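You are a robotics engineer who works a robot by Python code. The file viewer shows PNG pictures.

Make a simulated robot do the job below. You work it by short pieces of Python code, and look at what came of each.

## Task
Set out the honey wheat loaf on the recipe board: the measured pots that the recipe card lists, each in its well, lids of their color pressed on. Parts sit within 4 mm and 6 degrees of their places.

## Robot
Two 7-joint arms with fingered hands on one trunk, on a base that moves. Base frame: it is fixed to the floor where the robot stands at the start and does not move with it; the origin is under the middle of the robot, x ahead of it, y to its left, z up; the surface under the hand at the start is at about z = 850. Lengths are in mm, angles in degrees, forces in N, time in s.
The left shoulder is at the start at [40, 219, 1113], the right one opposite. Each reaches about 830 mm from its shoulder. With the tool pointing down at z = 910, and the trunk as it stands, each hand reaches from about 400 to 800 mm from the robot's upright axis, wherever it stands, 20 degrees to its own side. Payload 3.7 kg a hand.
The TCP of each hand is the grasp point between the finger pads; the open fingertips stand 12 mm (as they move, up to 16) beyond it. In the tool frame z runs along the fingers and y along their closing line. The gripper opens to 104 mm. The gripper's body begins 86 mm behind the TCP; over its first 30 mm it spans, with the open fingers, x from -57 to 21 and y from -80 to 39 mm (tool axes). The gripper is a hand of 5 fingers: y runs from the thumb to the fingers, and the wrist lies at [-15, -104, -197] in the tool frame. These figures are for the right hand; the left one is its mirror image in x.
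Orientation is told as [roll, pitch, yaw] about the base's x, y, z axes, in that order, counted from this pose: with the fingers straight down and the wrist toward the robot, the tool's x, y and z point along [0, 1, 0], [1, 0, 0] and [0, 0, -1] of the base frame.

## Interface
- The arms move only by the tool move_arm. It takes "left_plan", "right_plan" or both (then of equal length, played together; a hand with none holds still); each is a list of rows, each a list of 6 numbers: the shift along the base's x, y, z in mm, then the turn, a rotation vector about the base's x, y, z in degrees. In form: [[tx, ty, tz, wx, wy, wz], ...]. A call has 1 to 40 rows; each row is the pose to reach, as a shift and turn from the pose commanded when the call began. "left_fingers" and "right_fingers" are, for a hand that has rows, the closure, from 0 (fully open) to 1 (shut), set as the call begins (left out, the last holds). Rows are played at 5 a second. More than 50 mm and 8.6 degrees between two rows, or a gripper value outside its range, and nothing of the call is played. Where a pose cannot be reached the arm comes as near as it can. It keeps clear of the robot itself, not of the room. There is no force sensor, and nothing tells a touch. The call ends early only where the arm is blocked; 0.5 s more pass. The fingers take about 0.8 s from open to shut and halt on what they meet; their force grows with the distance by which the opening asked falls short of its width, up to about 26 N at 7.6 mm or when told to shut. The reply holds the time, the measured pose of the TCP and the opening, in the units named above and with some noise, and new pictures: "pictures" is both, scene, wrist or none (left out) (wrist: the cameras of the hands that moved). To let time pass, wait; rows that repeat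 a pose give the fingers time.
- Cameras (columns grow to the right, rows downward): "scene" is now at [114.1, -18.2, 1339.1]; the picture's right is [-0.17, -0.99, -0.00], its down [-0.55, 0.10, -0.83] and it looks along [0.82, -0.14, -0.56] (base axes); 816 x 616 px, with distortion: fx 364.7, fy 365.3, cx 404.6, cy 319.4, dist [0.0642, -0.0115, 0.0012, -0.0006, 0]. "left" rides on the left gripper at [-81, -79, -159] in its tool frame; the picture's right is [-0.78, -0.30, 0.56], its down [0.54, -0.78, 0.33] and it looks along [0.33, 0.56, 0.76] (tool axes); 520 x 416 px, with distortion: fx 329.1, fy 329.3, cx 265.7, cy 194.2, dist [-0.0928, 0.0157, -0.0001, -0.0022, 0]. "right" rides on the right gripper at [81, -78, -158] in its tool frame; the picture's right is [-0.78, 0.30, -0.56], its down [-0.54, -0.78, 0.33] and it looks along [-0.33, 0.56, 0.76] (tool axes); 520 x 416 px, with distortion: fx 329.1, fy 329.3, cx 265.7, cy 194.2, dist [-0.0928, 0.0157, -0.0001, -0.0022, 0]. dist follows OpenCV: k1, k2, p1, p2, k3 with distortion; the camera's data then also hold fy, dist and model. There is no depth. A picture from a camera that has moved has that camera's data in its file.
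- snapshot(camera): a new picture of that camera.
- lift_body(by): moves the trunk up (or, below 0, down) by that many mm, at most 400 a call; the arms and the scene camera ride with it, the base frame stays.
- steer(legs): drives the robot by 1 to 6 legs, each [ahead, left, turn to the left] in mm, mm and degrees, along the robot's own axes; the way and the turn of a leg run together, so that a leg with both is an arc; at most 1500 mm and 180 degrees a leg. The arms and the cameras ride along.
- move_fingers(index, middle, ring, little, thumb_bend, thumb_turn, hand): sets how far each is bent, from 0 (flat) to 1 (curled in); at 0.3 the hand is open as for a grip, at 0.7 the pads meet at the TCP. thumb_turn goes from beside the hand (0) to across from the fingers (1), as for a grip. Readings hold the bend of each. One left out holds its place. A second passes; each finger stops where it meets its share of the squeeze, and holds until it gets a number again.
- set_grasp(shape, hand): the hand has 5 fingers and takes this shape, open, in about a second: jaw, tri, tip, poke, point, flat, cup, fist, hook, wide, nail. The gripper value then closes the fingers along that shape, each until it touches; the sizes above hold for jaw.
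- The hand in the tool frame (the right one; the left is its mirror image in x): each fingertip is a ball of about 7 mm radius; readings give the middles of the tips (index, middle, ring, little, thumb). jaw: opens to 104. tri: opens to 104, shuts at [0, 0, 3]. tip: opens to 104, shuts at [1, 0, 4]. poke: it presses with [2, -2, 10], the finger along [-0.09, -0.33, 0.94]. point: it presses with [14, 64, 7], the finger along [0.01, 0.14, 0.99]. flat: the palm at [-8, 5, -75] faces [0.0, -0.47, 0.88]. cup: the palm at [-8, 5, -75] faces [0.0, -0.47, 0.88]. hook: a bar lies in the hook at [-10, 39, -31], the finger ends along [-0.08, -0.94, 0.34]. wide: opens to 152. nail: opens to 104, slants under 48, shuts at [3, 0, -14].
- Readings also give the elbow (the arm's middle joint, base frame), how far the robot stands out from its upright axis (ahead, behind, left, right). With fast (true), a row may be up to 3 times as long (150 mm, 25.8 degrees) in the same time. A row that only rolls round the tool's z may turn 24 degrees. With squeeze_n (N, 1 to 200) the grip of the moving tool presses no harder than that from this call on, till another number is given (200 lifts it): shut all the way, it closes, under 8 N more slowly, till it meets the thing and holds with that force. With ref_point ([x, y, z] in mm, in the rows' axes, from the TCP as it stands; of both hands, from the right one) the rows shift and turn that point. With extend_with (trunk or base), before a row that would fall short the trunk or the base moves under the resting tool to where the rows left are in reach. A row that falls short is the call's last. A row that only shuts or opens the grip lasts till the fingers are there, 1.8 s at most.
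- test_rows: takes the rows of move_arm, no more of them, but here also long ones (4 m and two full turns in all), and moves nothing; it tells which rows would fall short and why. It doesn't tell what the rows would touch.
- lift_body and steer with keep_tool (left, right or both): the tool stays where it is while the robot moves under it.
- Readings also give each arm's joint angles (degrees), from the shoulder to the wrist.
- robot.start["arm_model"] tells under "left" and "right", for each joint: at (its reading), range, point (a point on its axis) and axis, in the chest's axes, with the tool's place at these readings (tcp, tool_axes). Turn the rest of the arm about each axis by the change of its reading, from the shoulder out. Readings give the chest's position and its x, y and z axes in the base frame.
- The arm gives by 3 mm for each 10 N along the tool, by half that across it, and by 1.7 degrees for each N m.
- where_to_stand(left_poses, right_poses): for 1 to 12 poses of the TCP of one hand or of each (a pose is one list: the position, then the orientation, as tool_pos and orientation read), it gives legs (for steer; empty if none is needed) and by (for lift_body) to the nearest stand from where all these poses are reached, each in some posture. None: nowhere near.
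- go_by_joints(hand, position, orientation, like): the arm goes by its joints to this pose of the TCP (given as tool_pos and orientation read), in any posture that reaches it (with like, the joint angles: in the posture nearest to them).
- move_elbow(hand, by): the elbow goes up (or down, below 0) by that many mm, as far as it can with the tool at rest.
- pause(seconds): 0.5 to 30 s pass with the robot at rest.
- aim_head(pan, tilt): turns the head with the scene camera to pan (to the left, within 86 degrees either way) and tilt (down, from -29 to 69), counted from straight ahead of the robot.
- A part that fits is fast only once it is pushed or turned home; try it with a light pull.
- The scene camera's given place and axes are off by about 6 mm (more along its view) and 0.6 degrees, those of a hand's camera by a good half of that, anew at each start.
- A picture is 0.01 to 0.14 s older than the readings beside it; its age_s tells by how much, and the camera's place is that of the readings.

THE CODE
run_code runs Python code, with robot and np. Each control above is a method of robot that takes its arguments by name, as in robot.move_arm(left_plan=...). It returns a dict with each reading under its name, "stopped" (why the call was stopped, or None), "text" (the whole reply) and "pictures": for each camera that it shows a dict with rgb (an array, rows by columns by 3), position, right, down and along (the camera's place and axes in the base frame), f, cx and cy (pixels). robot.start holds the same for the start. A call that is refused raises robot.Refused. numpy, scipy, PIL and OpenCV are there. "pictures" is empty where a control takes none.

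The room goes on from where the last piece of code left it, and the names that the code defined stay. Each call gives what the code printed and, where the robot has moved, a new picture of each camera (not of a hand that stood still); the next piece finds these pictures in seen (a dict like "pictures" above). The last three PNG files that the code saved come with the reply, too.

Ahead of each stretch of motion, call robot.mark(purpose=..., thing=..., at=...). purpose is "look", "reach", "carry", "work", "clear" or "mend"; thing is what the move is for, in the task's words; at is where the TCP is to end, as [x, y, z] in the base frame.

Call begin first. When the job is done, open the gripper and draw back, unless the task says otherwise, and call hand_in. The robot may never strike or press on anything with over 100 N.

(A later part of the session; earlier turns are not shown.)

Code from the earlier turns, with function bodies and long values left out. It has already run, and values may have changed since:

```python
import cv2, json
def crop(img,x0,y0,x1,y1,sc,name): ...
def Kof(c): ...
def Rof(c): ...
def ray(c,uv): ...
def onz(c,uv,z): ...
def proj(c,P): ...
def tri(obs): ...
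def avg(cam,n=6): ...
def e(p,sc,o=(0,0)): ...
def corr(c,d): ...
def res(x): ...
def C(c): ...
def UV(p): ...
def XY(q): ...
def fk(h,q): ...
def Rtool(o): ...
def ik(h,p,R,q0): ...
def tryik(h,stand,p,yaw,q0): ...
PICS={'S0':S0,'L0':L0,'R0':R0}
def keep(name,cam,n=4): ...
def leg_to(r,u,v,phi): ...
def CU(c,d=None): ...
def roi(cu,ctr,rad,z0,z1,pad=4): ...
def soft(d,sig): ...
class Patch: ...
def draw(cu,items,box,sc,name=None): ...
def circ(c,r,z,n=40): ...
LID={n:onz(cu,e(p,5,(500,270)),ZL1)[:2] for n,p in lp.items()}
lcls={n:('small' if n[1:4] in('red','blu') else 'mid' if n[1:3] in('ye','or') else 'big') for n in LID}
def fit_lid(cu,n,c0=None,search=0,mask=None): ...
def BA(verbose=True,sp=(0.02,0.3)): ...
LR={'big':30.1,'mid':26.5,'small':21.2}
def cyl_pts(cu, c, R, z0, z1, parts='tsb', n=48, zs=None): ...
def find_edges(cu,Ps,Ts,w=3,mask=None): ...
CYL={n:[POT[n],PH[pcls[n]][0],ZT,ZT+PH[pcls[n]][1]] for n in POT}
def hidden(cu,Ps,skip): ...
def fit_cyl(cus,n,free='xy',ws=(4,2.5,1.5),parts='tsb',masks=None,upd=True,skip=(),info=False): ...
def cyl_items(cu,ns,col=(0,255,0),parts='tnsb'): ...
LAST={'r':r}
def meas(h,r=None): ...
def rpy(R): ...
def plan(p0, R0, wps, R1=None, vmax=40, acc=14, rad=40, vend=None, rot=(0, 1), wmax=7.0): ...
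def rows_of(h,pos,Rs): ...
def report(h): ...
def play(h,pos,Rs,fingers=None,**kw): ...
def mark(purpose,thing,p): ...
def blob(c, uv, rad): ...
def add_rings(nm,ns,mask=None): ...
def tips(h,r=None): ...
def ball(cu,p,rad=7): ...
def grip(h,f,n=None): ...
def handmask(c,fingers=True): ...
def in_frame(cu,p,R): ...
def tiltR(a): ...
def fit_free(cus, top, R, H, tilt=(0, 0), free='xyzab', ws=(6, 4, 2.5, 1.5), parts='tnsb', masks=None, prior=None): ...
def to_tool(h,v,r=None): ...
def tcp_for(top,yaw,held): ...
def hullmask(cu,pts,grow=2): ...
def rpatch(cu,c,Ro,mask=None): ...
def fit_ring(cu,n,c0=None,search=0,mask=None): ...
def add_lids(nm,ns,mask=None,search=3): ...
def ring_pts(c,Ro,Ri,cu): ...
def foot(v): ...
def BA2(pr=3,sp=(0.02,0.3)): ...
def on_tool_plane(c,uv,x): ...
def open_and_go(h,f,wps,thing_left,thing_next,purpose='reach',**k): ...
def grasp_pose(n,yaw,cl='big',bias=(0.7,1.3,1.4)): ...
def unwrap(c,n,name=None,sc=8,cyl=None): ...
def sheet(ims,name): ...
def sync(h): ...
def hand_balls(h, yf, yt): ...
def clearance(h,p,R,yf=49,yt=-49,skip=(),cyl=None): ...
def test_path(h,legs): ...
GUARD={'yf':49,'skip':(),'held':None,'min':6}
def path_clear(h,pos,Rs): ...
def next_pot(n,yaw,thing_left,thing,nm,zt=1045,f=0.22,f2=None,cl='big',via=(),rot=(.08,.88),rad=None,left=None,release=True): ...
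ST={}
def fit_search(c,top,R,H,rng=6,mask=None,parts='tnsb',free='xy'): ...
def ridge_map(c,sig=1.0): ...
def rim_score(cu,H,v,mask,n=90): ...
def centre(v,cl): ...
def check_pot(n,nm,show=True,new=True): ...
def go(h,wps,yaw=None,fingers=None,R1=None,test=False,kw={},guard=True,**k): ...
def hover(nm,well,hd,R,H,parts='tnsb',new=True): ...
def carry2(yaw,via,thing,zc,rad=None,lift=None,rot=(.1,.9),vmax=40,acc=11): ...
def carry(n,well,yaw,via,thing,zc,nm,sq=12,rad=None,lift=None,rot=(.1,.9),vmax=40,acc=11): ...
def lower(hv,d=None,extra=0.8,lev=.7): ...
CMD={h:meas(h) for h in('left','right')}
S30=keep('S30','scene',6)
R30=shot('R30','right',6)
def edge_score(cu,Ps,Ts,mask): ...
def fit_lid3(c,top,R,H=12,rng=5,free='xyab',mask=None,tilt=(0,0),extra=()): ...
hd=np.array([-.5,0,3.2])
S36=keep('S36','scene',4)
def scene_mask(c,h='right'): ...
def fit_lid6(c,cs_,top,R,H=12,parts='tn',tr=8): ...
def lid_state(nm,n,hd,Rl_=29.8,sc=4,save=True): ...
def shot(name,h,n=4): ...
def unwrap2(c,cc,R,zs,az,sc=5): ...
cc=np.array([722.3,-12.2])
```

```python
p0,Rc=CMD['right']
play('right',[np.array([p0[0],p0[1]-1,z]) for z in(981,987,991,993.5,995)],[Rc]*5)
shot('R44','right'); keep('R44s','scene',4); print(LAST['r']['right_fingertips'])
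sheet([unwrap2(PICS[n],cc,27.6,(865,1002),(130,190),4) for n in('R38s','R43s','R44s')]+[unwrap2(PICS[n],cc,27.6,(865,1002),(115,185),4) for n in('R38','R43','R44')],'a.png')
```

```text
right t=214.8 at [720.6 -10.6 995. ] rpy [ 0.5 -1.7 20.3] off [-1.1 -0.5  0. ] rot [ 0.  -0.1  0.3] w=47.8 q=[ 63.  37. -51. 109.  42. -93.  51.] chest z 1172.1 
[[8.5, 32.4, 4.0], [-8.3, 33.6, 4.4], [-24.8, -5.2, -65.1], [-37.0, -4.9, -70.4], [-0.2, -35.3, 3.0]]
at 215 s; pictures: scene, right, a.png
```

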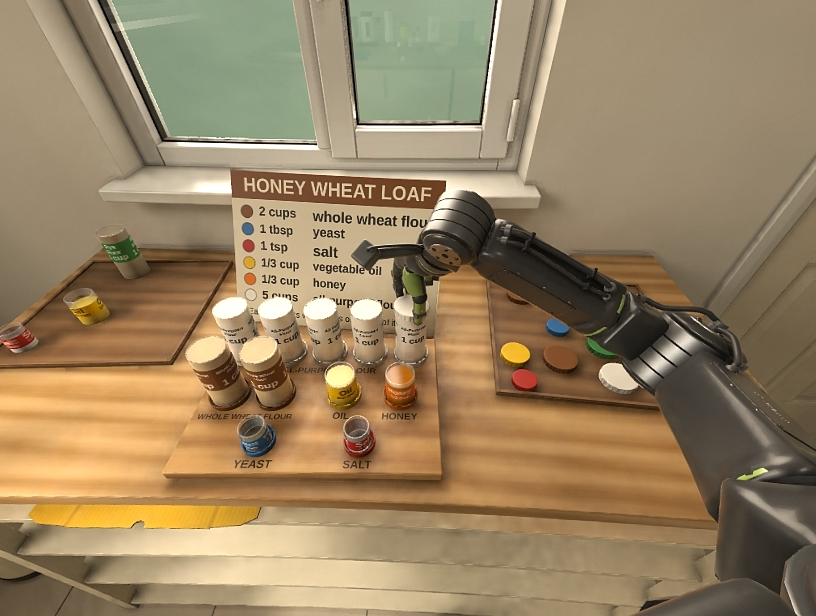

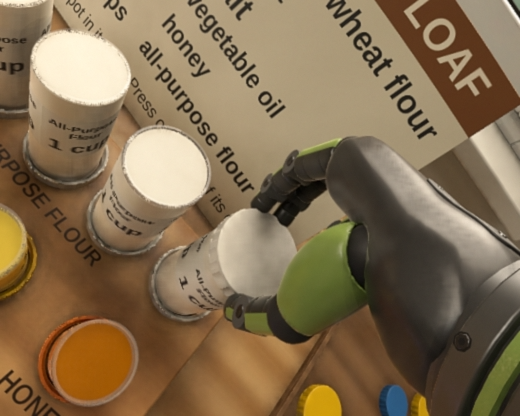

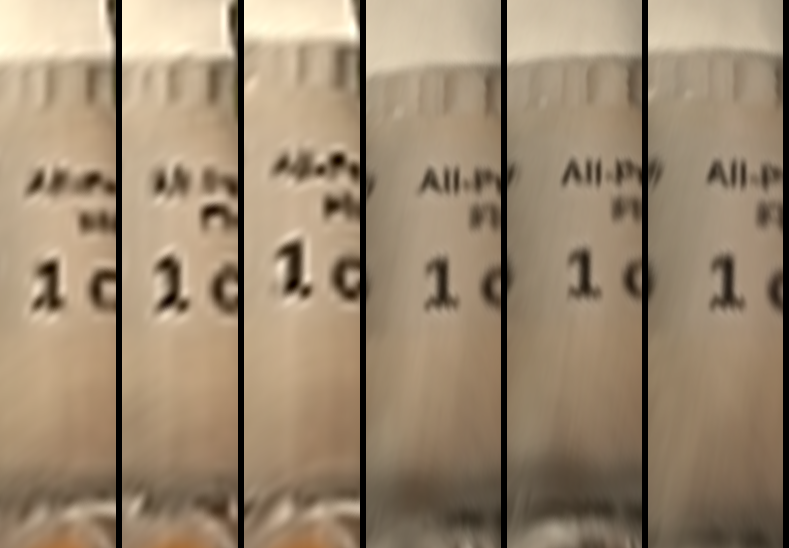

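```python
def track(a,b,box,rng=8,up=4):
    x0,y0,x1,y1=box; f=lambda im,p:cv2.resize(cv2.cvtColor(im['rgb'],cv2.COLOR_RGB2GRAY)[y0-p:y1+p,x0-p:x1+p].astype(np.float32),None,fx=up,fy=up,interpolation=cv2.INTER_CUBIC)
    rr=cv2.matchTemplate(f(b,rng),f(a,0),cv2.TM_CCOEFF_NORMED); y,x=np.unravel_index(rr.argmax(),rr.shape); return (x/up-rng,y/up-rng,round(float(rr.max()),2))
for a,b in(('R38','R44'),('R43','R44')):
    print(a,b,'hand: lid',track(PICS[a],PICS[b],(212,235,226,285)),'label',track(PICS[a],PICS[b],(178,265,208,300)),'w4',track(PICS[a],PICS[b],(95,195,140,245)))
    print('   scene: lid',track(PICS[a+'s'],PICS[b+'s'],(394,305,412,323),5),'label',track(PICS[a+'s'],PICS[b+'s'],(400,329,425,346),5),'ring',track(PICS[a+'s'],PICS[b+'s'],(410,358,431,369),5),'w4',track(PICS[a+'s'],PICS[b+'s'],(355,328,383,346),5))
sheet([draw(CU(PICS[n]),[],(385,285,440,372),8) for n in('R43s','R44s')],'a.png')
```

```text
R38 R44 hand: lid (np.float64(3.0), np.float64(0.0), 0.99) label (np.float64(0.75), np.float64(0.25), 0.94) w4 (np.float64(-1.25), np.float64(1.0), 0.98)
   scene: lid (np.float64(0.25), np.float64(-1.75), 0.92) label (np.float64(0.0), np.float64(-1.5), 0.92) ring (np.float64(0.25), np.float64(0.0), 0.92) w4 (np.float64(0.0), np.float64(0.0), 0.99)
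R43 R44 hand: lid (np.float64(-0.5), np.float64(0.25), 0.99) label (np.float64(-1.75), np.float64(-0.5), 0.96) w4 (np.float64(-2.25), np.float64(1.0), 0.95)
   scene: lid (np.float64(0.25), np.float64(-1.5), 0.94) label (np.float64(0.0), np.float64(-1.0), 0.92) ring (np.float64(1.5), np.float64(-1.0), 0.67) w4 (np.float64(-0.25), np.float64(0.25), 0.88)
at 215 s; pictures: a.png
```

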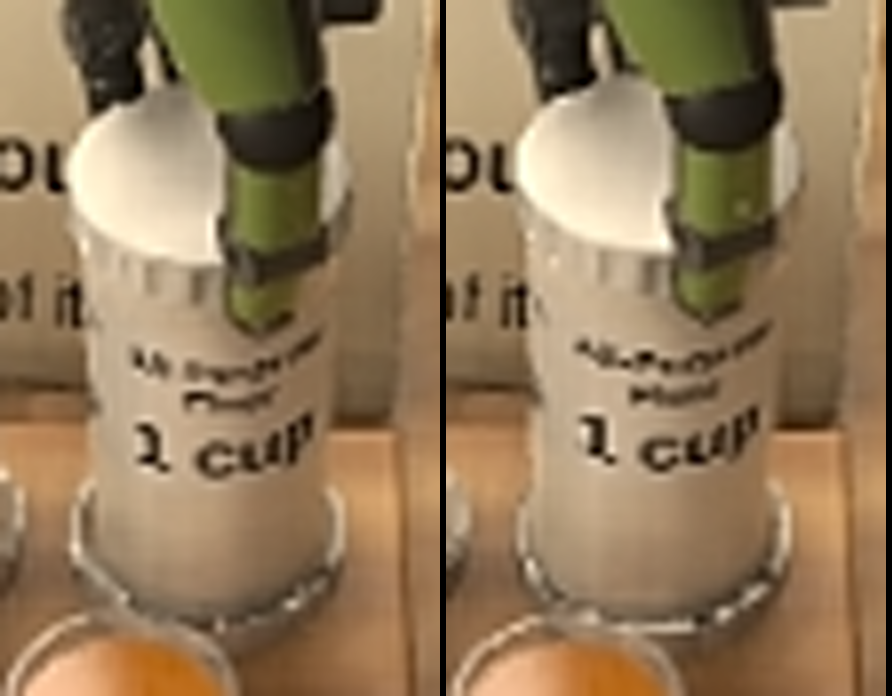

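```python
p0,Rc=CMD['right']; mark('clear','white lid',[722,-12,1040])
play('right',[p0+[.6,-.5,-2],p0+[.6,-.8,-4.2]],[Rc]*2)
def lidded(n,over=5):
    c,R,z0,z1=CYL[n]; CYL['on_'+n]=[c,R+2.4,z1+over-12,z1+over]
lidded('w5')
TRAYP=np.array([[643,-165],[626,-501],[963,-533],[980,-189.]])
def rim_clear(c,yaw,yf):
    R=Rtool([0,0,yaw]); T=np.array([[9,yf,0],[-9,yf,0],[0,-yf,0]])@R.T+np.r_[c,0]; d=[]
    for i in range(4):
        a,b=TRAYP[i],TRAYP[(i+1)%4]; t=(b-a)/np.linalg.norm(b-a); n=np.array([-t[1],t[0]]); n*=np.sign((TRAYP.mean(0)-a)@n)
        d.append(((T[:,:2]-a)@n).min()-7-8)
    return round(min(d),1)
def options(n,yaws=(-45,-30,-15,0,15,30,45,60)):
    yf=LR[lcls[n]]+7+6.5
    print(n,[(y,clearance('right',np.r_[LID[n],871],Rtool([0,0,y]),yf,-yf,(n,))[0][1],float(rim_clear(LID[n],y,yf))) for y in yaws])
for n in('Lw_fr','Lw_f','Lw_r','Lw_b','Lbr_f','Lbr_b'): options(n)
LR={'big':29.9,'mid':26.3,'small':21.2}; ZG=870.5
def next_lid(n,yaw,left,thing_left,thing,nm,f_rel,f_open,zt=1040,via=(),rad=None,rot=(.1,.85),release=True):
    p0,R0=CMD['right']
    if release: mark('clear',thing_left,[p0[0],p0[1],zt]); grip('right',f_rel)
    p0=CMD['right'][0]; c=LID[n]; tg=np.array([c[0],c[1],ZG]); mark('reach',thing,tg)
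    GUARD.update(yf=59-51*f_open,skip=(n,left,'on_'+left),held=None)
    pos,Rs=plan(p0,R0,[[p0[0],p0[1],zt]]+[list(x) for x in via]+[[tg[0],tg[1],960],tg+[0,0,4]],Rtool([0,0,yaw]),rad=rad or [35]+[80]*len(via)+[55],rot=rot,vmax=44)
    pos=np.vstack([pos[:-1],pos[-1]+[0,0,.8],tg+[0,0,2],tg]); Rs=Rs+[Rs[-1]]*2
    w=path_clear('right',pos,Rs); t=robot.test_rows(right_plan=rows_of('right',pos,Rs))['text']
    if w[1]<4 or not t.startswith('every row'): raise RuntimeError(str(w)+t)
    print('nearest',w); play('right',pos,Rs,f_open if abs(f_open-f_rel)>.03 else None)
    cpic=shot(nm,'right'); v,q,g=fit_lid3(cpic,[c[0],c[1],868.5],LR[lcls[n]],free='xy'); h=to_tool('right',v)[0]; print(n,'seen',v[:2],'model',c,q,'in tool',h)
    draw(CU(cpic),[(g[0][::2],(0,255,0))],(180,160,330,360),2,'c.png')
    return v,h
```

```text
right t=215.5 at [721.4 -13.4 991.1] rpy [ 0.7 -1.9 20.4] off [-0.9 -2.5  0.3] rot [ 0.3 -0.2  0.4] w=47.4 q=[ 62.  37. -51. 109.  42. -93.  51.] chest z 1172.1 
Lw_fr [(-45, 27.2, -8.1), (-30, 38.8, -3.0), (-15, 50.3, -6.8), (0, 45.0, -7.7), (15, 34.5, -5.7), (30, 22.8, -0.8), (45, 12.0, -7.0), (60, 4.2, -13.0)]
Lw_f [(-45, 8.2, 6.0), (-30, -0.4, -0.5), (-15, -4.5, -4.3), (0, -2.9, -5.2), (15, -4.2, -3.2), (30, 0.8, 1.7), (45, 10.2, 9.1), (60, 10.6, 18.4)]
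Lw_r [(-45, 1.3, 0.0), (-30, -5.6, 8.4), (-15, -5.9, 18.6), (0, -6.7, 29.9), (15, -3.6, 19.5), (30, 4.8, 9.5), (45, 15.9, 1.1), (60, 18.9, -4.9)]
Lw_b [(-45, 12.7, -1.8), (-30, 6.2, -6.3), (-15, 4.8, -7.9), (0, 9.0, -7.4), (15, 17.6, -7.7), (30, 28.6, -4.9), (45, 17.9, 0.7), (60, 9.9, 8.7)]
Lbr_f [(-45, 16.3, 41.8), (-30, 12.5, 35.4), (-15, 12.7, 31.6), (0, 11.8, 30.7), (15, 15.1, 32.7), (30, 22.1, 37.6), (45, 11.4, 45.0), (60, 3.7, 54.3)]
Lbr_b [(-45, 18.3, 5.9), (-30, 30.1, 1.4), (-15, 39.2, -0.2), (0, 44.0, 0.3), (15, 38.5, 0.0), (30, 27.0, 2.8), (45, 15.6, 8.4), (60, 5.9, 12.1)]
at 216 s; pictures: scene, right
```

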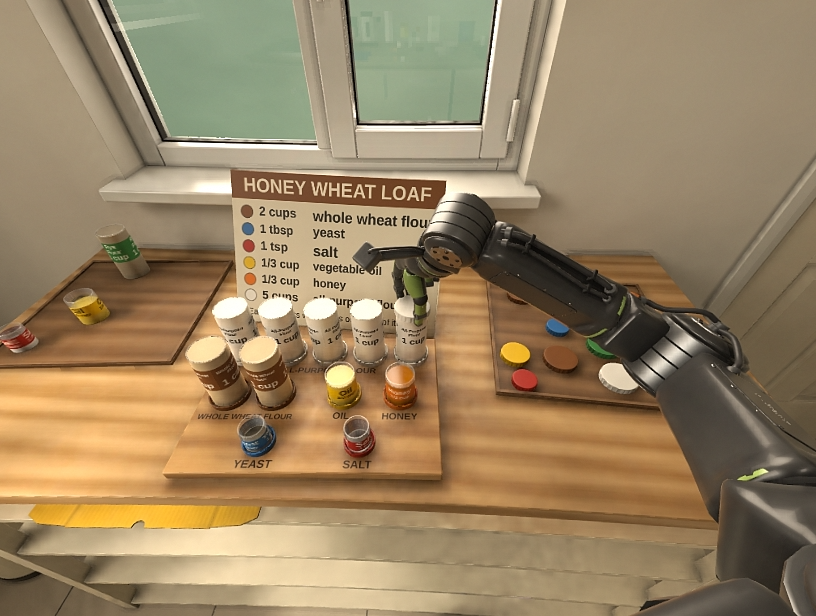

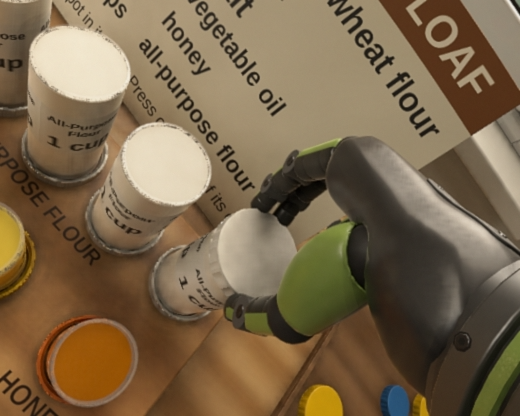

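```python
def ortho(c,z,u0,u1,v0,v1,sc=2):
    V,U=np.meshgrid(np.arange(v1,v0,-1/sc),np.arange(u1,u0,-1/sc)); q=proj(CU(c),np.c_[U.ravel(),V.ravel(),np.full(U.size,z)]).astype(np.float32).reshape(*U.shape,2)
    return cv2.remap(c['rgb'],q[...,0],q[...,1],cv2.INTER_CUBIC)
ims=[]
for c in(R30,S30):
    im=ortho(c,862,610,1000,-550,-150).copy()
    for i in range(4):
        a,b=TRAYP[i],TRAYP[(i+1)%4]
        for t in np.linspace(0,1,30): p=a*(1-t)+b*t; cv2.circle(im,(int((-150-p[1])*2),int((1000-p[0])*2)),1,(0,255,0),-1)
    ims.append(im)
sheet(ims,'a.png')
```

```text
at 216 s; pictures: a.png
```

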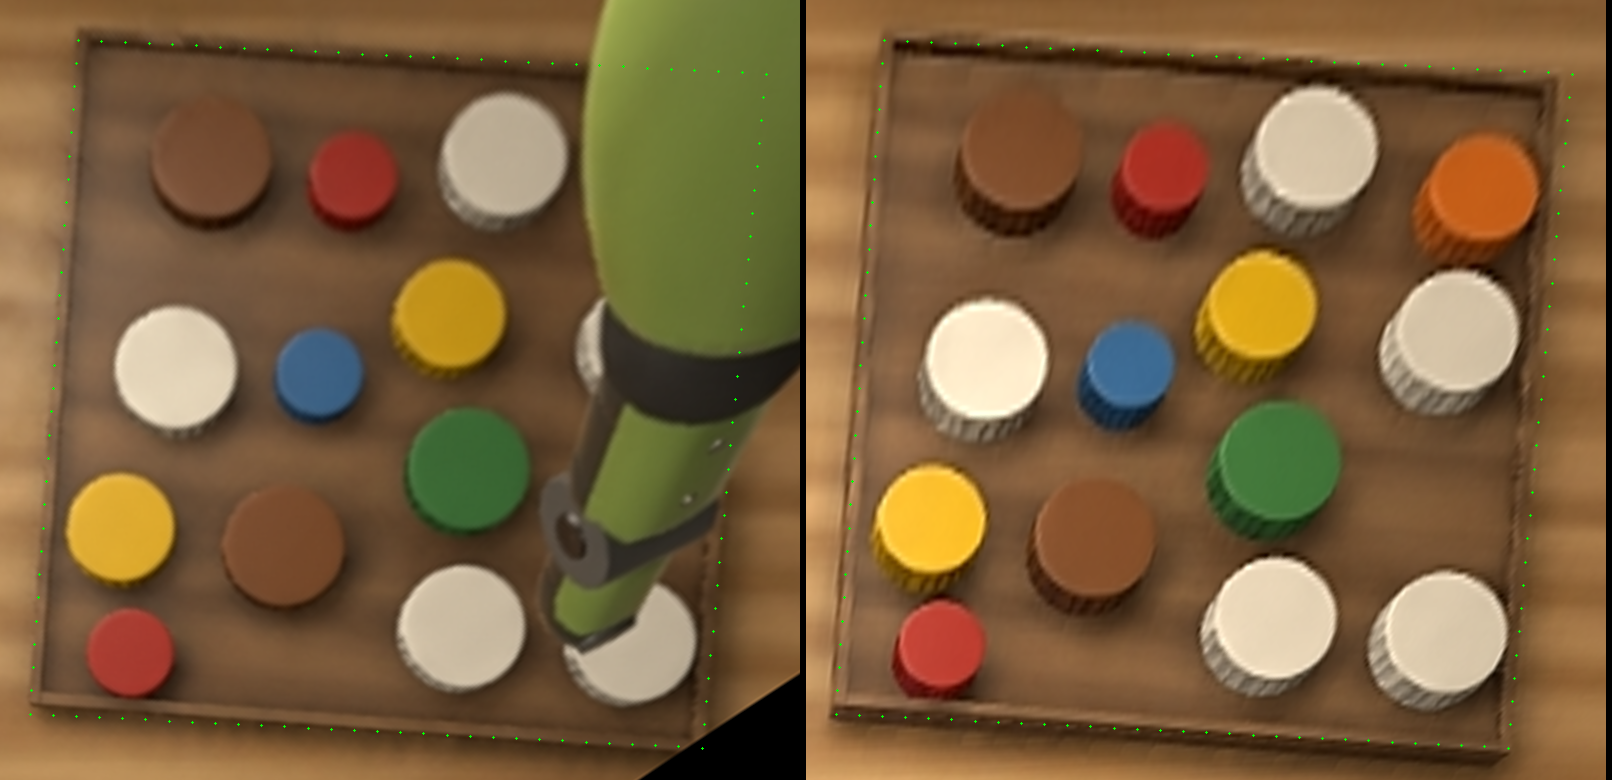

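```python
TRAYP=np.array([[652,-171],[630,-496.5],[957,-520],[979,-194.]])
def rim_clear(c,yaw,yf):
    R=Rtool([0,0,yaw]); T=np.array([[9,yf,0],[-9,yf,0],[0,-yf,0]])@R.T+np.r_[c,0]; d=[]
    for i in range(4):
        a,b=TRAYP[i],TRAYP[(i+1)%4]; t=(b-a)/np.linalg.norm(b-a); n=np.array([-t[1],t[0]]); n*=np.sign((TRAYP.mean(0)-a)@n)
        d.append(((T[:,:2]-a)@n).min()-7.5)
    return round(min(d),1)
WL='white lid'
v,h=next_lid('Lw_f',50,'w5',WL,WL,'R45',0.28,0.28,zt=1035,via=[(705,-200,1020)])
cs=CU(keep('S45','scene',4)); crop(cs['rgb'],345,285,440,372,6,'a.png')
```

```text
right t=216.8 at [721.4 -13.1 991.2] rpy [ 0.6 -1.9 20.4] off [-0.9 -2.2  0.4] rot [ 0.2 -0.2  0.4] w=75.1 q=[ 62.  37. -51. 109.  42. -93.  51.] chest z 1172.1 
tips [[9.1, 44.8, 3.9], [-9.2, 45.3, 3.5], [0.3, -46.6, 2.3]]
nearest ('Lbr_f', 13.6, 17)
right t=220.9 at [ 686.1 -381.7  871.6] rpy [ 0.  -0.1 50.1] off [ 0.6 -1.9  1.1] rot [ 0.1 -0.1  0.1] w=74.9 q=[ 33.  97. -58.  95. 127. -37. -54.] chest z 1172.2 
Lw_f seen [ 685.3 -378.7] model [ 685.5 -379.9] (60, 76, 0.21) in tool [2.5 1.8 3.1]
at 221 s; pictures: scene, right, c.png, a.png
```

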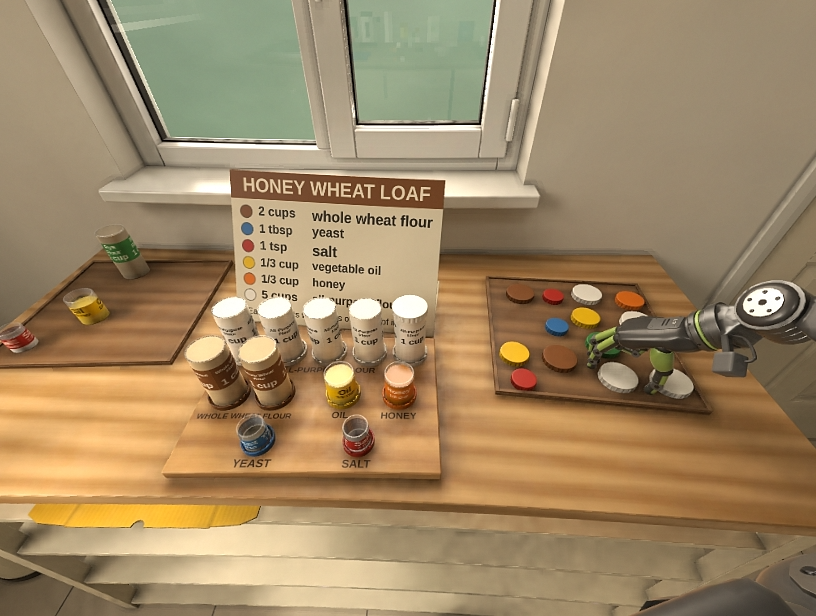

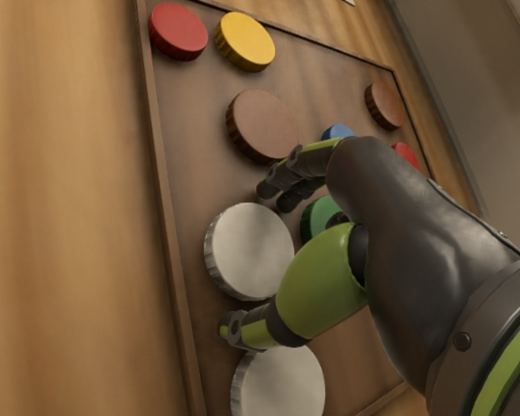

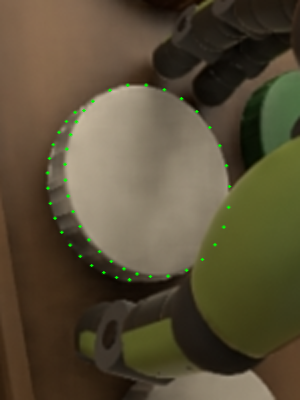

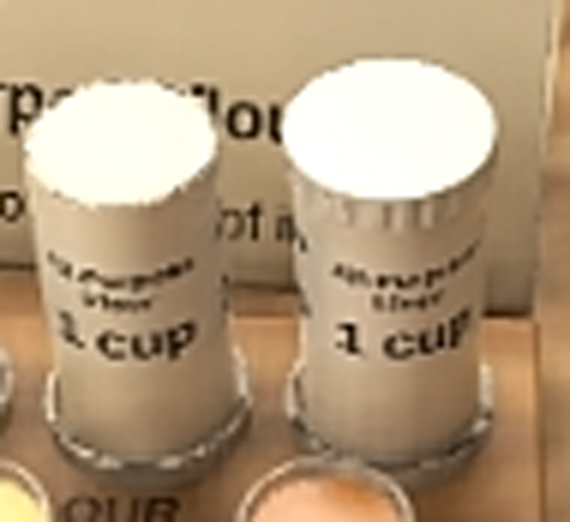

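```python
def lid_carry(n,pot,yaw,thing,nm,via=(),zt=1040,sq=9,gap=8,rad=None,rot=(.1,.85)):
    Rl=LR[lcls[n]]; grip('right',1,sq); c=LID[n]
    cg=shot(nm+'g','right',3); p,R=meas('right'); v,q,g=fit_lid3(cg,p+R@np.array([0,0,3.2]),Rl,rng=4); hd=to_tool('right',v)[0]; print('gripped',v[:5],q,hd)
    CYL.pop(n); ST.update(hd=np.array([hd[0]*.7,hd[1]*.7,3.2]),Rl=Rl,pot=pot,nm=nm,thing=thing)
    return lid_carry2(yaw,via,zt,gap,rad,rot)
def lid_carry2(yaw,via=(),zt=1040,gap=8,rad=None,rot=(.1,.85)):
    hd,Rl,pot,nm,thing=[ST[k] for k in('hd','Rl','pot','nm','thing')]; cc,Rp,z0,z1=CYL[pot]
    tg=tcp_for([cc[0],cc[1],z1+gap+12],yaw,hd); p0,R0=CMD['right']; mark('carry',thing,tg-[0,0,gap+7])
    GUARD.update(yf=Rl+6,skip=(pot,),held=(hd,Rl,12))
    pos,Rs=plan(p0+[0,0,3],R0,[[p0[0],p0[1],960]]+[list(x) for x in via]+[[tg[0],tg[1],zt],tg+[0,0,3]],Rtool([0,0,yaw]),rad=rad or [50]+[80]*len(via)+[28],rot=rot,vmax=40,acc=11)
    pos=np.vstack([p0+[0,0,3],pos,tg+[0,0,1],tg]); Rs=[R0]+Rs+[Rs[-1]]*2
    w=path_clear('right',pos,Rs); t=robot.test_rows(right_plan=rows_of('right',pos,Rs))['text']
    if w[1]<5 or not t.startswith('every row'): raise RuntimeError(str(w)+t)
    print('nearest',w); play('right',pos,Rs)
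    return lid_hover(nm)
def other_mask(cu,skip):
    m=np.ones(cu['rgb'].shape[:2],bool); d0=np.linalg.norm(CYL[skip][0]-cu['position'][:2])
    for k,(cc,r_,z0,z1) in CYL.items():
        if k in(skip,'on_'+skip) or k in LID or np.linalg.norm(cc-CYL[skip][0])>130 or np.linalg.norm(cc-cu['position'][:2])>d0: continue
        pp=np.vstack([circ(cc,r_,z0),circ(cc,r_,z1)])
        if (((pp-cu['position'])@Rof(cu)[2])>30).all() and np.abs(proj(cu,pp)).max()<1500: m&=hullmask(cu,pp,1)
    return m
def lid_hover(nm,new=True):
    hd,Rl,pot=ST['hd'],ST['Rl'],ST['pot']; cc,Rp,z0,z1=CYL[pot]
    if new: shot(nm,'right'); keep(nm+'s','scene',4)
    c,s_=PICS[nm],PICS[nm+'s']; cr,cs=CU(c),CU(s_); p,R=meas('right'); hm=handmask(c); sm=scene_mask(s_)
    v,q,g=fit_lid3(c,p+R@hd,Rl,rng=4)
    vs,qs,gs=fit_free([cs],v[:3],Rl,12,v[3:5],free='xyab',masks=[sm&other_mask(cs,pot)],ws=(1.8,1.2),parts='tnb',prior=[.01,.01,.1,.15,.15,.1,.1])
    print('lid hand',v[:5],q,'scene',vs[:5],qs,'in tool',to_tool('right',v)[0],'w',LAST['r']['right_width'])
    A=[];b=[];G=[]
    for cu,m,vv,gg,sd in((cr,hm,v,g,.25),(cs,sm,vs,gs,.35)):
        mm=m&hullmask(cu,gg[0],1 if cu is cs else 2)&other_mask(cu,pot)
        vp,qp,gp=fit_free([cu],[cc[0],cc[1],z1],Rp,min(z1-z0-10,60),free='xy',masks=[mm],ws=(2.5,1.6,1.2) if cu is cr else (1.5,1.1),parts='ns'); G.append(gp[0])
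        f=foot(vv); d=vp[:2]-f[:2]; sl=(f[:2]-cu['position'][:2])/(cu['position'][2]-f[2]); print('  pot',vp[:2],qp,'d',d)
        A+=[[1/sd,0,-sl[0]/sd],[0,1/sd,-sl[1]/sd]]; b+=list(d/sd)
    x=np.linalg.lstsq(np.array(A+[[0,0,1/.9]]),np.array(b+[0]),rcond=None)[0]
    tilt=(v[3:5]+vs[3:5])/2; gap=foot(v)[2]-z1+x[2]; print('correction',x[:2],'gap',round(gap,1),'dz',round(x[2],1),'tilt',tilt)
    q0=proj(cs,[cc[0],cc[1],z1])[0].astype(int)
    sheet([draw(cr,[(g[0][::3],(0,255,0)),(G[0][::3],(255,0,0))],(155,195,305,335),3),draw(cs,[(gs[0][::4],(0,255,0)),(G[1][::3],(255,0,0))],(q0[0]-32,q0[1]-37,q0[0]+32,q0[1]+33),6)],'a.png')
    return dict(d=x[:2],gap=gap,tilt=tilt,v=v)
hv=lid_carry('Lw_f','w4',22,WL,'R46',via=[(700,-150,1045)])
```

```text
right t=223.0 at [ 684.8 -380.9  871.6] rpy [-0.1  0.  50.1] off [-0.7 -1.1  1.1] rot [-0.1 -0.1  0.1] w=53.0 q=[ 33.  96. -58.  95. 126. -36. -54.] chest z 1172.2 
tips [[9.2, 33.7, 4.0], [-9.9, 33.4, 3.7], [0.3, -34.4, 3.5]]
gripped [ 684.  -377.6  868.4   -0.1   -0.2] (59, 62, 0.11) [2.8 2.1 3.2]
nearest ('Lgreen', 15.2, 0)
right t=228.3 at [ 718.4   59.2 1010.3] rpy [-0.1 -0.2 22.2] off [-0.6 -1.9  2.7] rot [-0.  -0.2  0.2] w=52.0 q=[ 68.  24. -54.  99.  40. -96.  50.] chest z 1173.6 
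lid hand [ 719.4   60.9 1007.1    0.6    1.5] (51, 61, 0.16) scene [ 719.    61.2 1007.1    0.3    1.4] (54, 64, 0.14) in tool [1.2 1.6 3.2] w 52.0
  pot [718.9  63.2] (56, 64, 0.15) d [-0.1  2.1]
  pot [720.1  64. ] (64, 71, 0.15) d [1.4 2.7]
correction [-0.8  2.4] gap 9.2 dz -1.5 tilt [0.4 1.5]
at 228 s; pictures: scene, right, a.png
```

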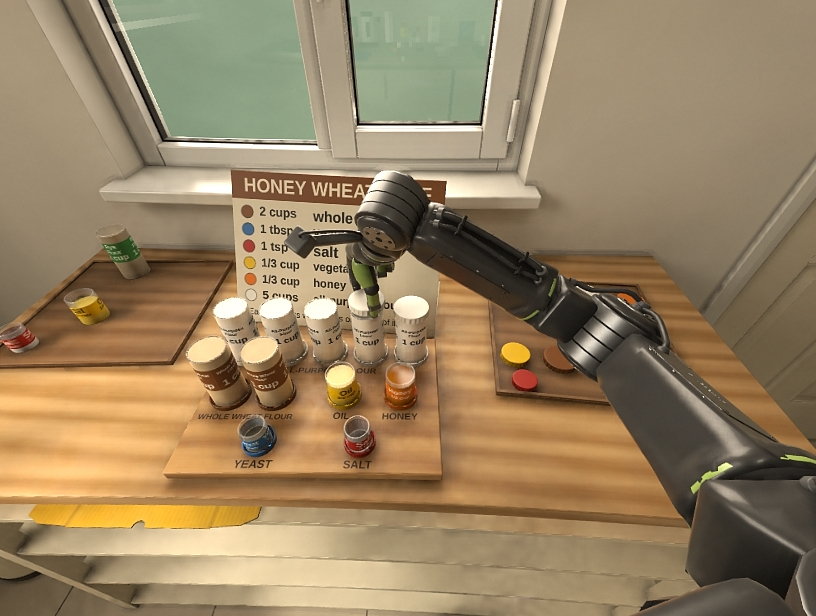

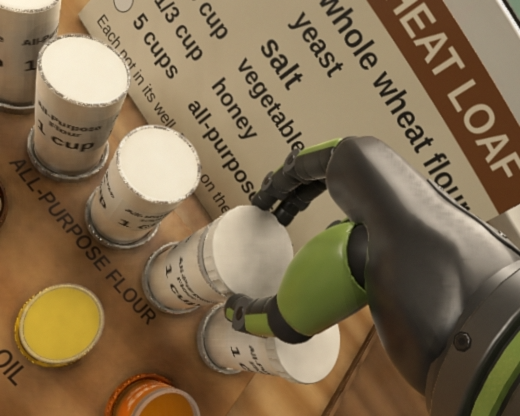

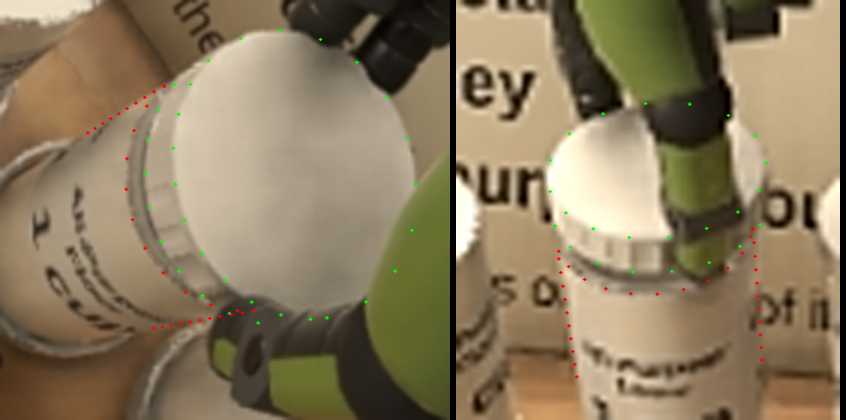

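```python
def lid_enter(hv,depth=4.,nm='Rtmp'):
    p0,Rc=CMD['right']; pm0=meas('right')[0]; d=np.r_[hv['d'],0]; Rl=np.eye(3)
    if np.hypot(*hv['tilt'])>2.2:
        Rl=tiltR(-.7*hv['tilt']); f=foot(hv['v']); d=d+(f+Rl@(pm0-f))-pm0
    tot=hv['gap']+depth; n=int(np.ceil((tot-3)/3.2)); zs=np.r_[1,3,3+(tot-3)*np.arange(1,n+1)/n]
    pos=[p0+d*min(1,.6+.4*i)-[0,0,z] for i,z in enumerate(zs)]
    mark('work',ST['thing'],pos[-1]-[0,0,3]); play('right',pos,[Rl@Rc]*len(pos)); print('moved',meas('right')[0]-pm0,'asked',pos[-1]-p0)
    return lid_check(nm)
def lid_check(nm='Rtmp',hd=None):
    hd=ST['hd'] if hd is None else hd; Rl,pot=ST['Rl'],ST['pot']; cc,Rp,z0,z1=CYL[pot]
    c=shot(nm,'right'); s_=keep(nm+'s','scene',4); cr,cs=CU(c),CU(s_); p,R=meas('right')
    v,q,g=fit_lid6(c,s_,p+R@hd,Rl)
    vs,qs,_=fit_free([cs],[cc[0],cc[1],z1+5],Rl,12,free='z',masks=[scene_mask(s_)&other_mask(cs,pot)],ws=(3,1.5,1.1),parts='tn')
    print('lid',v[:5],q,'over rim',round(v[2]-z1,1),'by scene',round(vs[2]-z1,1),qs,'foot-pot',foot(v)[:2]-cc,'w',LAST['r']['right_width'])
    q0=proj(cs,[cc[0],cc[1],z1])[0].astype(int)
    sheet([draw(cr,[(g[0][::3],(0,255,0))],(155,195,305,335),3),draw(cs,[],(q0[0]-32,q0[1]-32,q0[0]+32,q0[1]+38),6)],'b.png')
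    return v
v=lid_enter(hv,nm='R47')
```

```text
right t=230.0 at [716.7  61.4 997.9] rpy [ 0.  -0.1 22.4] off [-1.5 -2.2  3.5] rot [ 0.  -0.1  0.4] w=52.3 q=[ 67.  24. -55.  99.  39. -95.  51.] chest z 1174.1 
moved [ -1.7   2.1 -12.4] asked [ -0.8   2.4 -13.2]
lid [717.4  63.4 995.   -1.3  -0.2] (74, 76, 0.13) over rim 10.6 by scene 8.6 (40, 40, 0.12) foot-pot [-2.2 -0.3] w 52.3
at 230 s; pictures: scene, right, b.png
```

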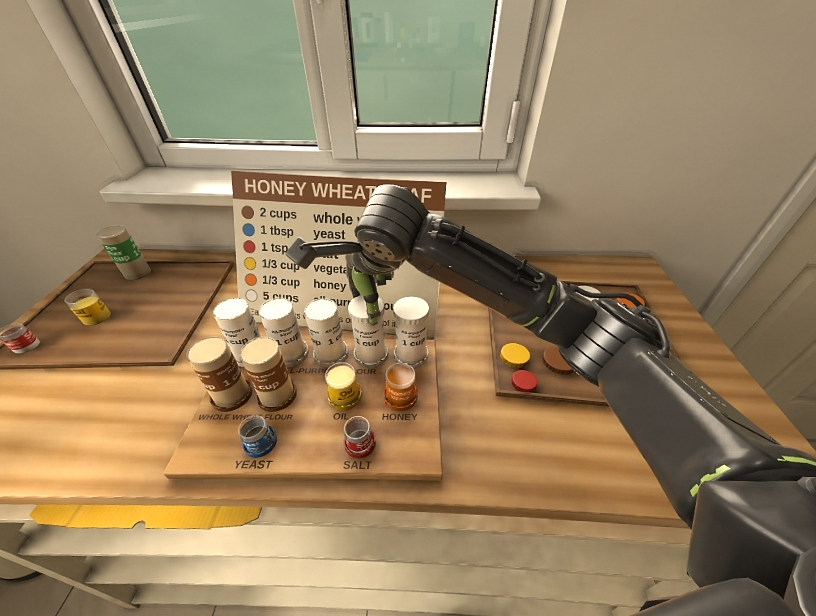

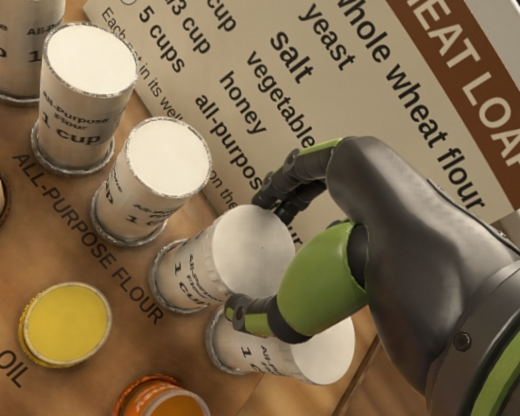

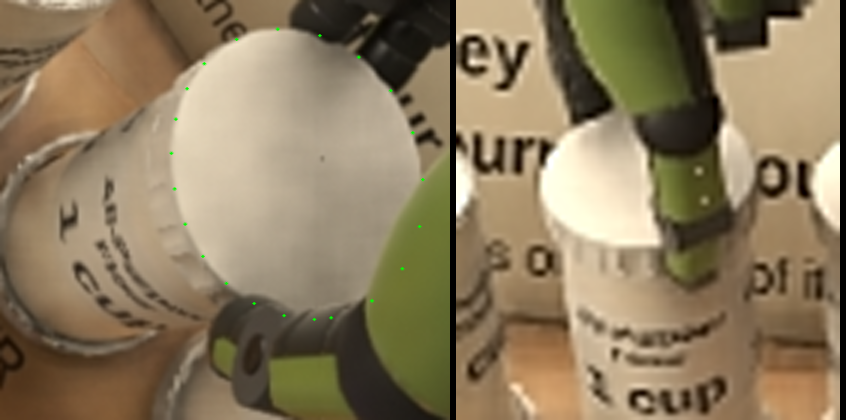

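```python
p0,Rc=CMD['right']
play('right',[p0+[.8,-.2,-1],p0+[1.2,-.3,-3],p0+[1.2,-.3,-5]],[Rc]*3)
v=lid_check('R48')
```

```text
right t=230.9 at [717.7  61.4 992. ] rpy [ 0.1  0.2 22.3] off [-1.7 -1.8  2.6] rot [0.  0.2 0.3] w=52.3 q=[ 66.  24. -55.  98.  39. -94.  51.] chest z 1174.1 
lid [717.7  63.3 990.6  -0.6   2.2] (70, 79, 0.12) over rim 6.2 by scene 4.6 (41, 41, 0.22) foot-pot [-2.4 -0.3] w 52.3
at 231 s; pictures: scene, right, b.png
```

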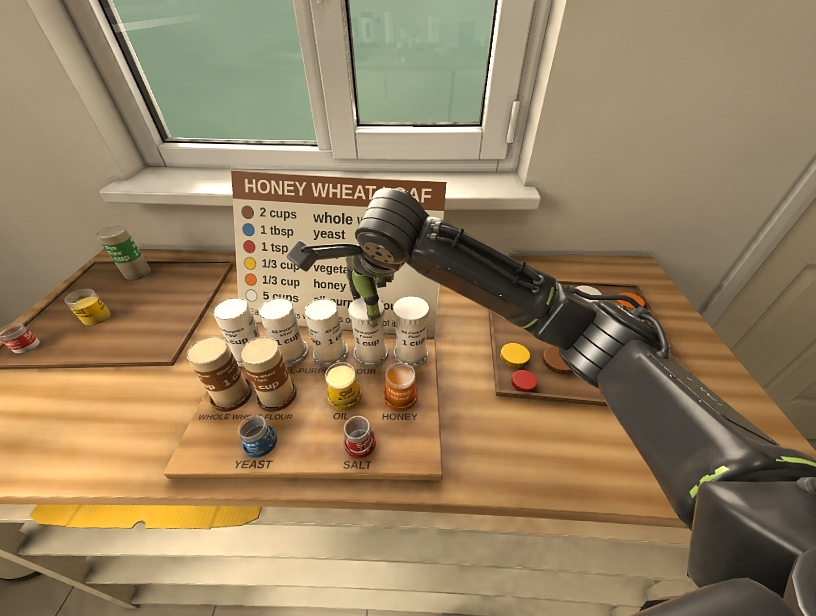

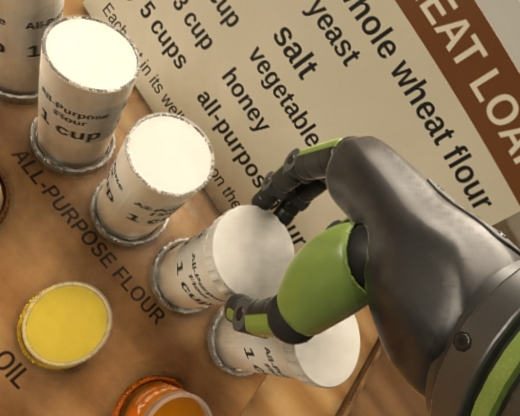

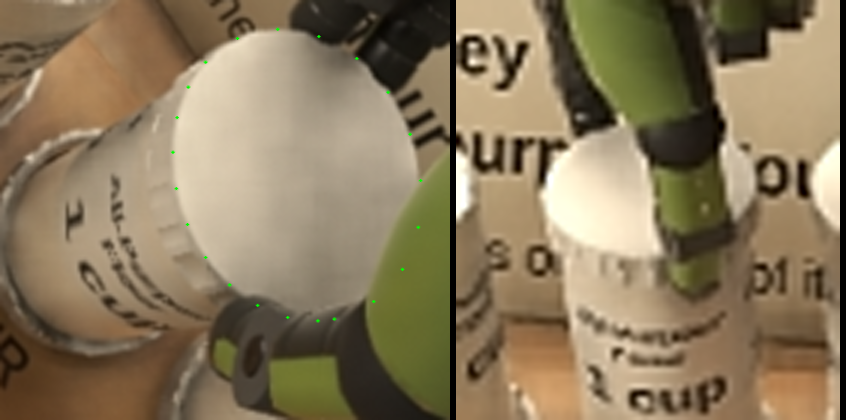

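```python
def lid_press(dz=11,nm='Rp'):
    p0,Rc=CMD['right']; z0=meas('right')[0][2]; mark('work',ST['thing'],p0-[0,0,2])
    play('right',[p0-[0,0,dz*f] for f in(.1,.35,.7,1)],[Rc]*4,1,squeeze_n=22); print('sank',round(z0-meas('right')[0][2],1),'of',dz)
    return lid_check(nm,hd=ST['hd']-[0,0,2])
v=lid_press(12,'R49')
cc=CYL['w4'][0]
sheet([unwrap2(PICS[n],cc,27.6,(905,1002),(140,200),5) for n in('R46s','R47s','R48s','R49s')]+[unwrap2(PICS[n],CYL['w5'][0],27.6,(905,1002),(130,190),5) for n in('R36' if 0 else 'S30','R49s')],'a.png')
```

```text
right t=231.9 at [718.6  62.7 989.1] rpy [ 0.3 -0.4 22.2] off [-0.8 -0.5 11.7] rot [ 0.4 -0.3  0.2] w=49.1 q=[ 66.  24. -55.  98.  38. -93.  51.] chest z 1174.4 
sank 2.9 of 12
lid [721.   64.1 988.1  -1.    0.4] (70, 79, 0.15) over rim 3.7 by scene 5.1 (38, 41, 0.19) foot-pot [1.3 0.4] w 49.1
at 232 s; pictures: scene, right, b.png, a.png
```

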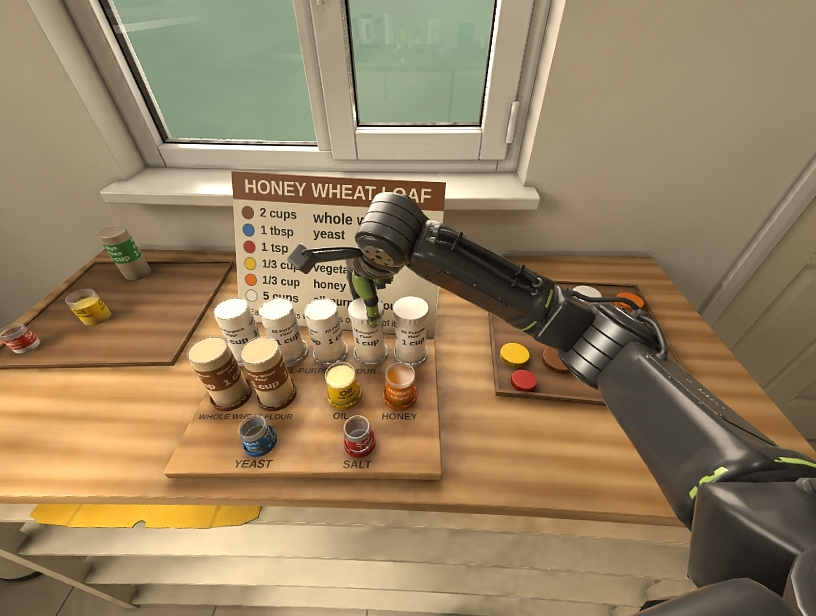

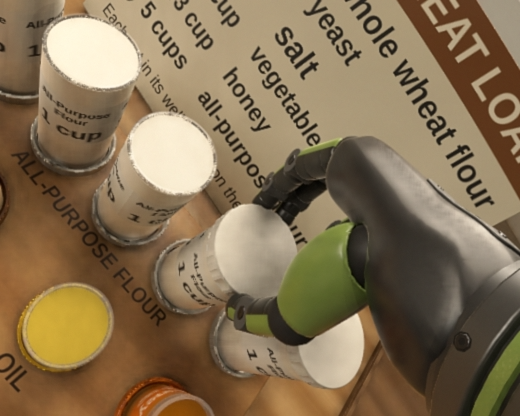

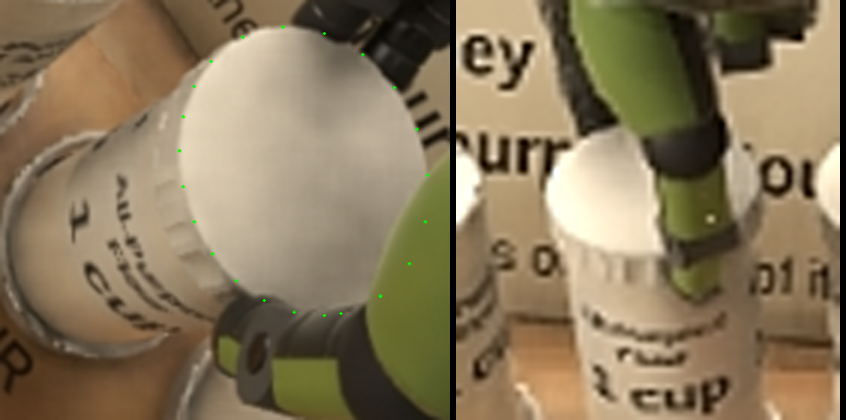

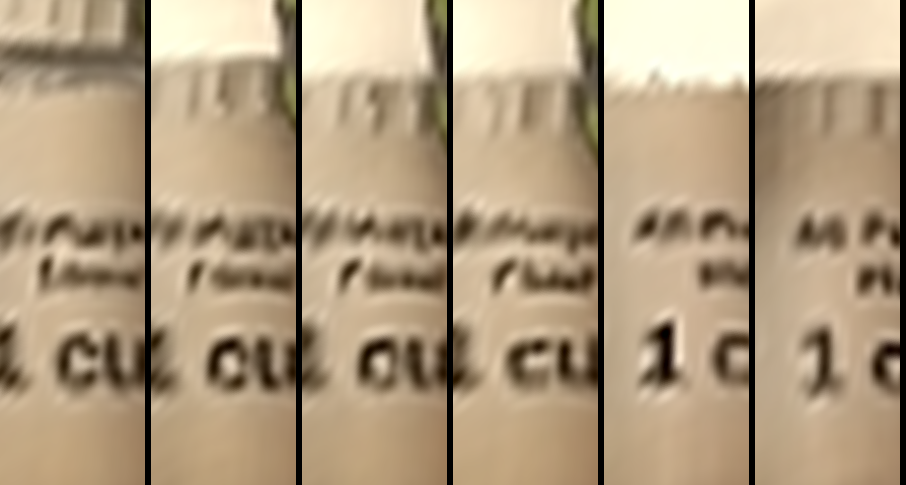

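```python
def pull_test(before,nm,up=6.):
    p0,Rc=CMD['right']; pm=meas('right')[0]; pot=ST['pot']; cc,Rp,z0,z1=CYL[pot]; zt=pm[2]+up; ST['zrest']=pm[2]+1.2
    mark('work',ST['thing'],[pm[0],pm[1],zt])
    play('right',[np.array([p0[0],p0[1],p0[2]+(zt-p0[2])*f]) for f in(.3,.65,.88,1)],[Rc]*4)
    shot(nm,'right'); keep(nm+'s','scene',4); out=[]; ims=[]
    for k in('s',''):
        a,b=PICS[before+k],PICS[nm+k]; cu=CU(a); d=cu['position'][:2]-cc; az=np.degrees(np.arctan2(d[1],d[0])); az=(az-55,az+45)
        A,B=[unwrap2(x,cc,Rp,(z0-8,z1+14),az,5) for x in(a,b)]; ims+=[A,B]
        f=lambda im:cv2.cvtColor(im,cv2.COLOR_RGB2GRAY).astype(np.float32)
        H=z1-z0; r0,r1=(int(5*(14+.19*H)),int(5*(14+.58*H))) if H>100 else (int(5*(14+15)),int(5*(14+H-14)))
        rr=cv2.matchTemplate(f(B)[r0-40:r1+20],f(A)[r0:r1,20:-60 if k else -20],cv2.TM_CCOEFF_NORMED); y,x=np.unravel_index(rr.argmax(),rr.shape); out.append((k or 'hand',float(40-y)/5,round(float(rr.max()),2)))
    print('hand rose',round(meas('right')[0][2]-pm[2],1),'label rose',out)
    sheet([cv2.resize(i,None,fx=.6,fy=.6) for i in ims],'c.png')
    return out
def set_back():
    p0,Rc=CMD['right']; z=ST['zrest']-1; mark('clear',ST['thing'],[p0[0],p0[1],z+45])
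    play('right',[np.array([p0[0],p0[1],(p0[2]+z)/2]),np.array([p0[0],p0[1],z])],[Rc]*2); lidded(ST['pot'],4.2)
pull_test('R49','R50')
```

```text
right t=233.0 at [717.2  60.7 997. ] rpy [ 0.   0.2 22.1] off [-2.2 -2.6  1.9] rot [-0.1  0.2  0.1] w=47.7 q=[ 67.  24. -54.  99.  39. -95.  51.] chest z 1174.9 
hand rose 7.9 label rose [('s', 4.4, 0.91), ('hand', 5.6, 0.85)]
at 233 s; pictures: scene, right, c.png
```

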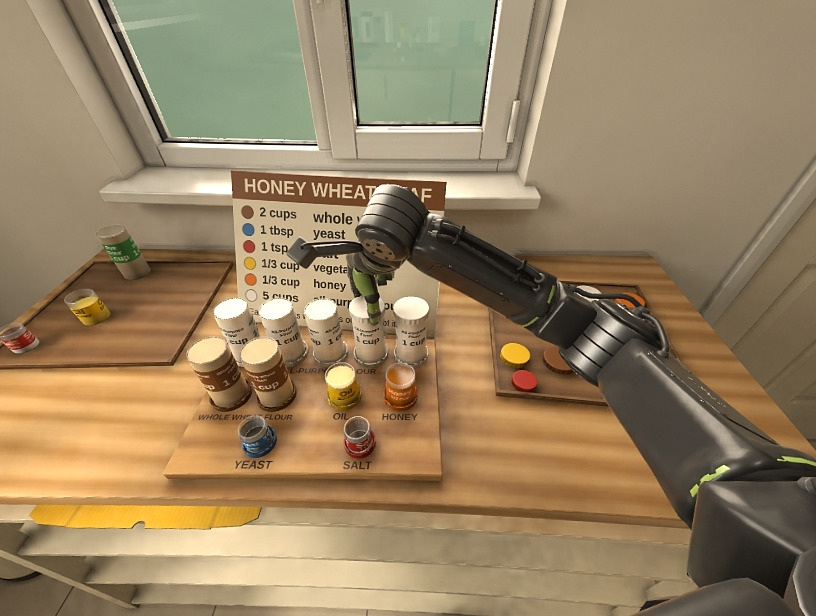

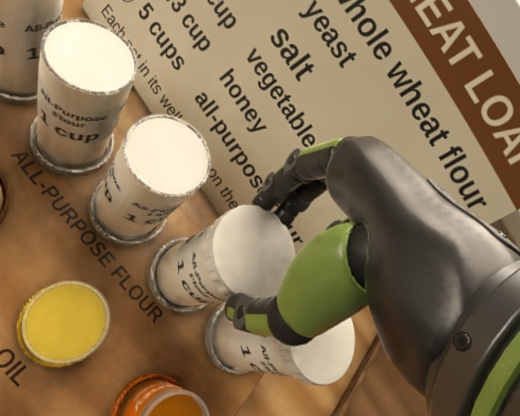

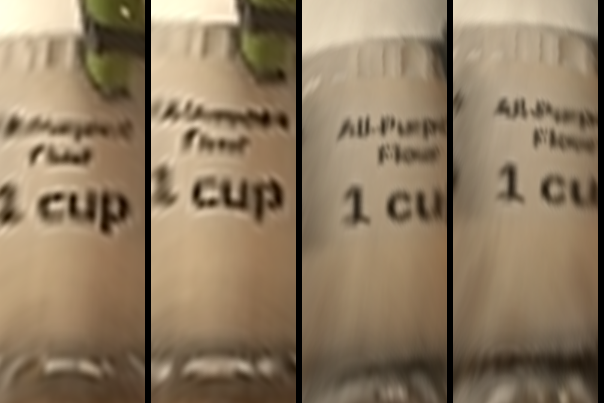

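```python
set_back()
print([(y,rim_clear(LID['Lw_fr']+1.5*np.array([np.cos(np.radians(y)),np.sin(np.radians(y))]),y,43)) for y in(25,30,35,40)])
LID['Lw_fr']=LID['Lw_fr']+[1.3,1.2]
v,h=next_lid('Lw_fr',30,'w4',WL,WL,'R51',0.31,0.31,zt=1035,via=[(700,-160,1030)])
```

```text
right t=233.7 at [718.6  60.8 990.8] rpy [-0.1  0.2 22.3] off [-0.8 -2.4  1.5] rot [-0.2  0.1  0.3] w=47.7 q=[ 66.  24. -55.  98.  39. -94.  51.] chest z 1175.0 
[(25, np.float64(2.6)), (30, np.float64(4.5)), (35, np.float64(2.0)), (40, np.float64(-0.7))]
right t=235.0 at [718.8  60.7 990.6] rpy [ 0.   0.2 22.3] off [-0.6 -2.6  1.3] rot [-0.1  0.2  0.3] w=72.5 q=[ 66.  24. -55.  98.  39. -94.  51.] chest z 1174.9 
tips [[9.5, 42.8, 4.0], [-8.7, 43.5, 3.6], [0.6, -44.6, 2.6]]
nearest ('w3', 30.3, 0)
right t=240.4 at [ 678.8 -463.6  872.8] rpy [ 0.1  0.  29.9] off [-1.2 -0.6  2.3] rot [ 0.1  0.  -0.1] w=71.7 q=[ 46. 102. -77.  92. 128. -28. -45.] chest z 1175.9 
Lw_fr seen [ 678.9 -462.2] model [ 680. -463.] (62, 69, 0.23) in tool [1.2 0.8 4.3]
at 240 s; pictures: scene, right, c.png
```

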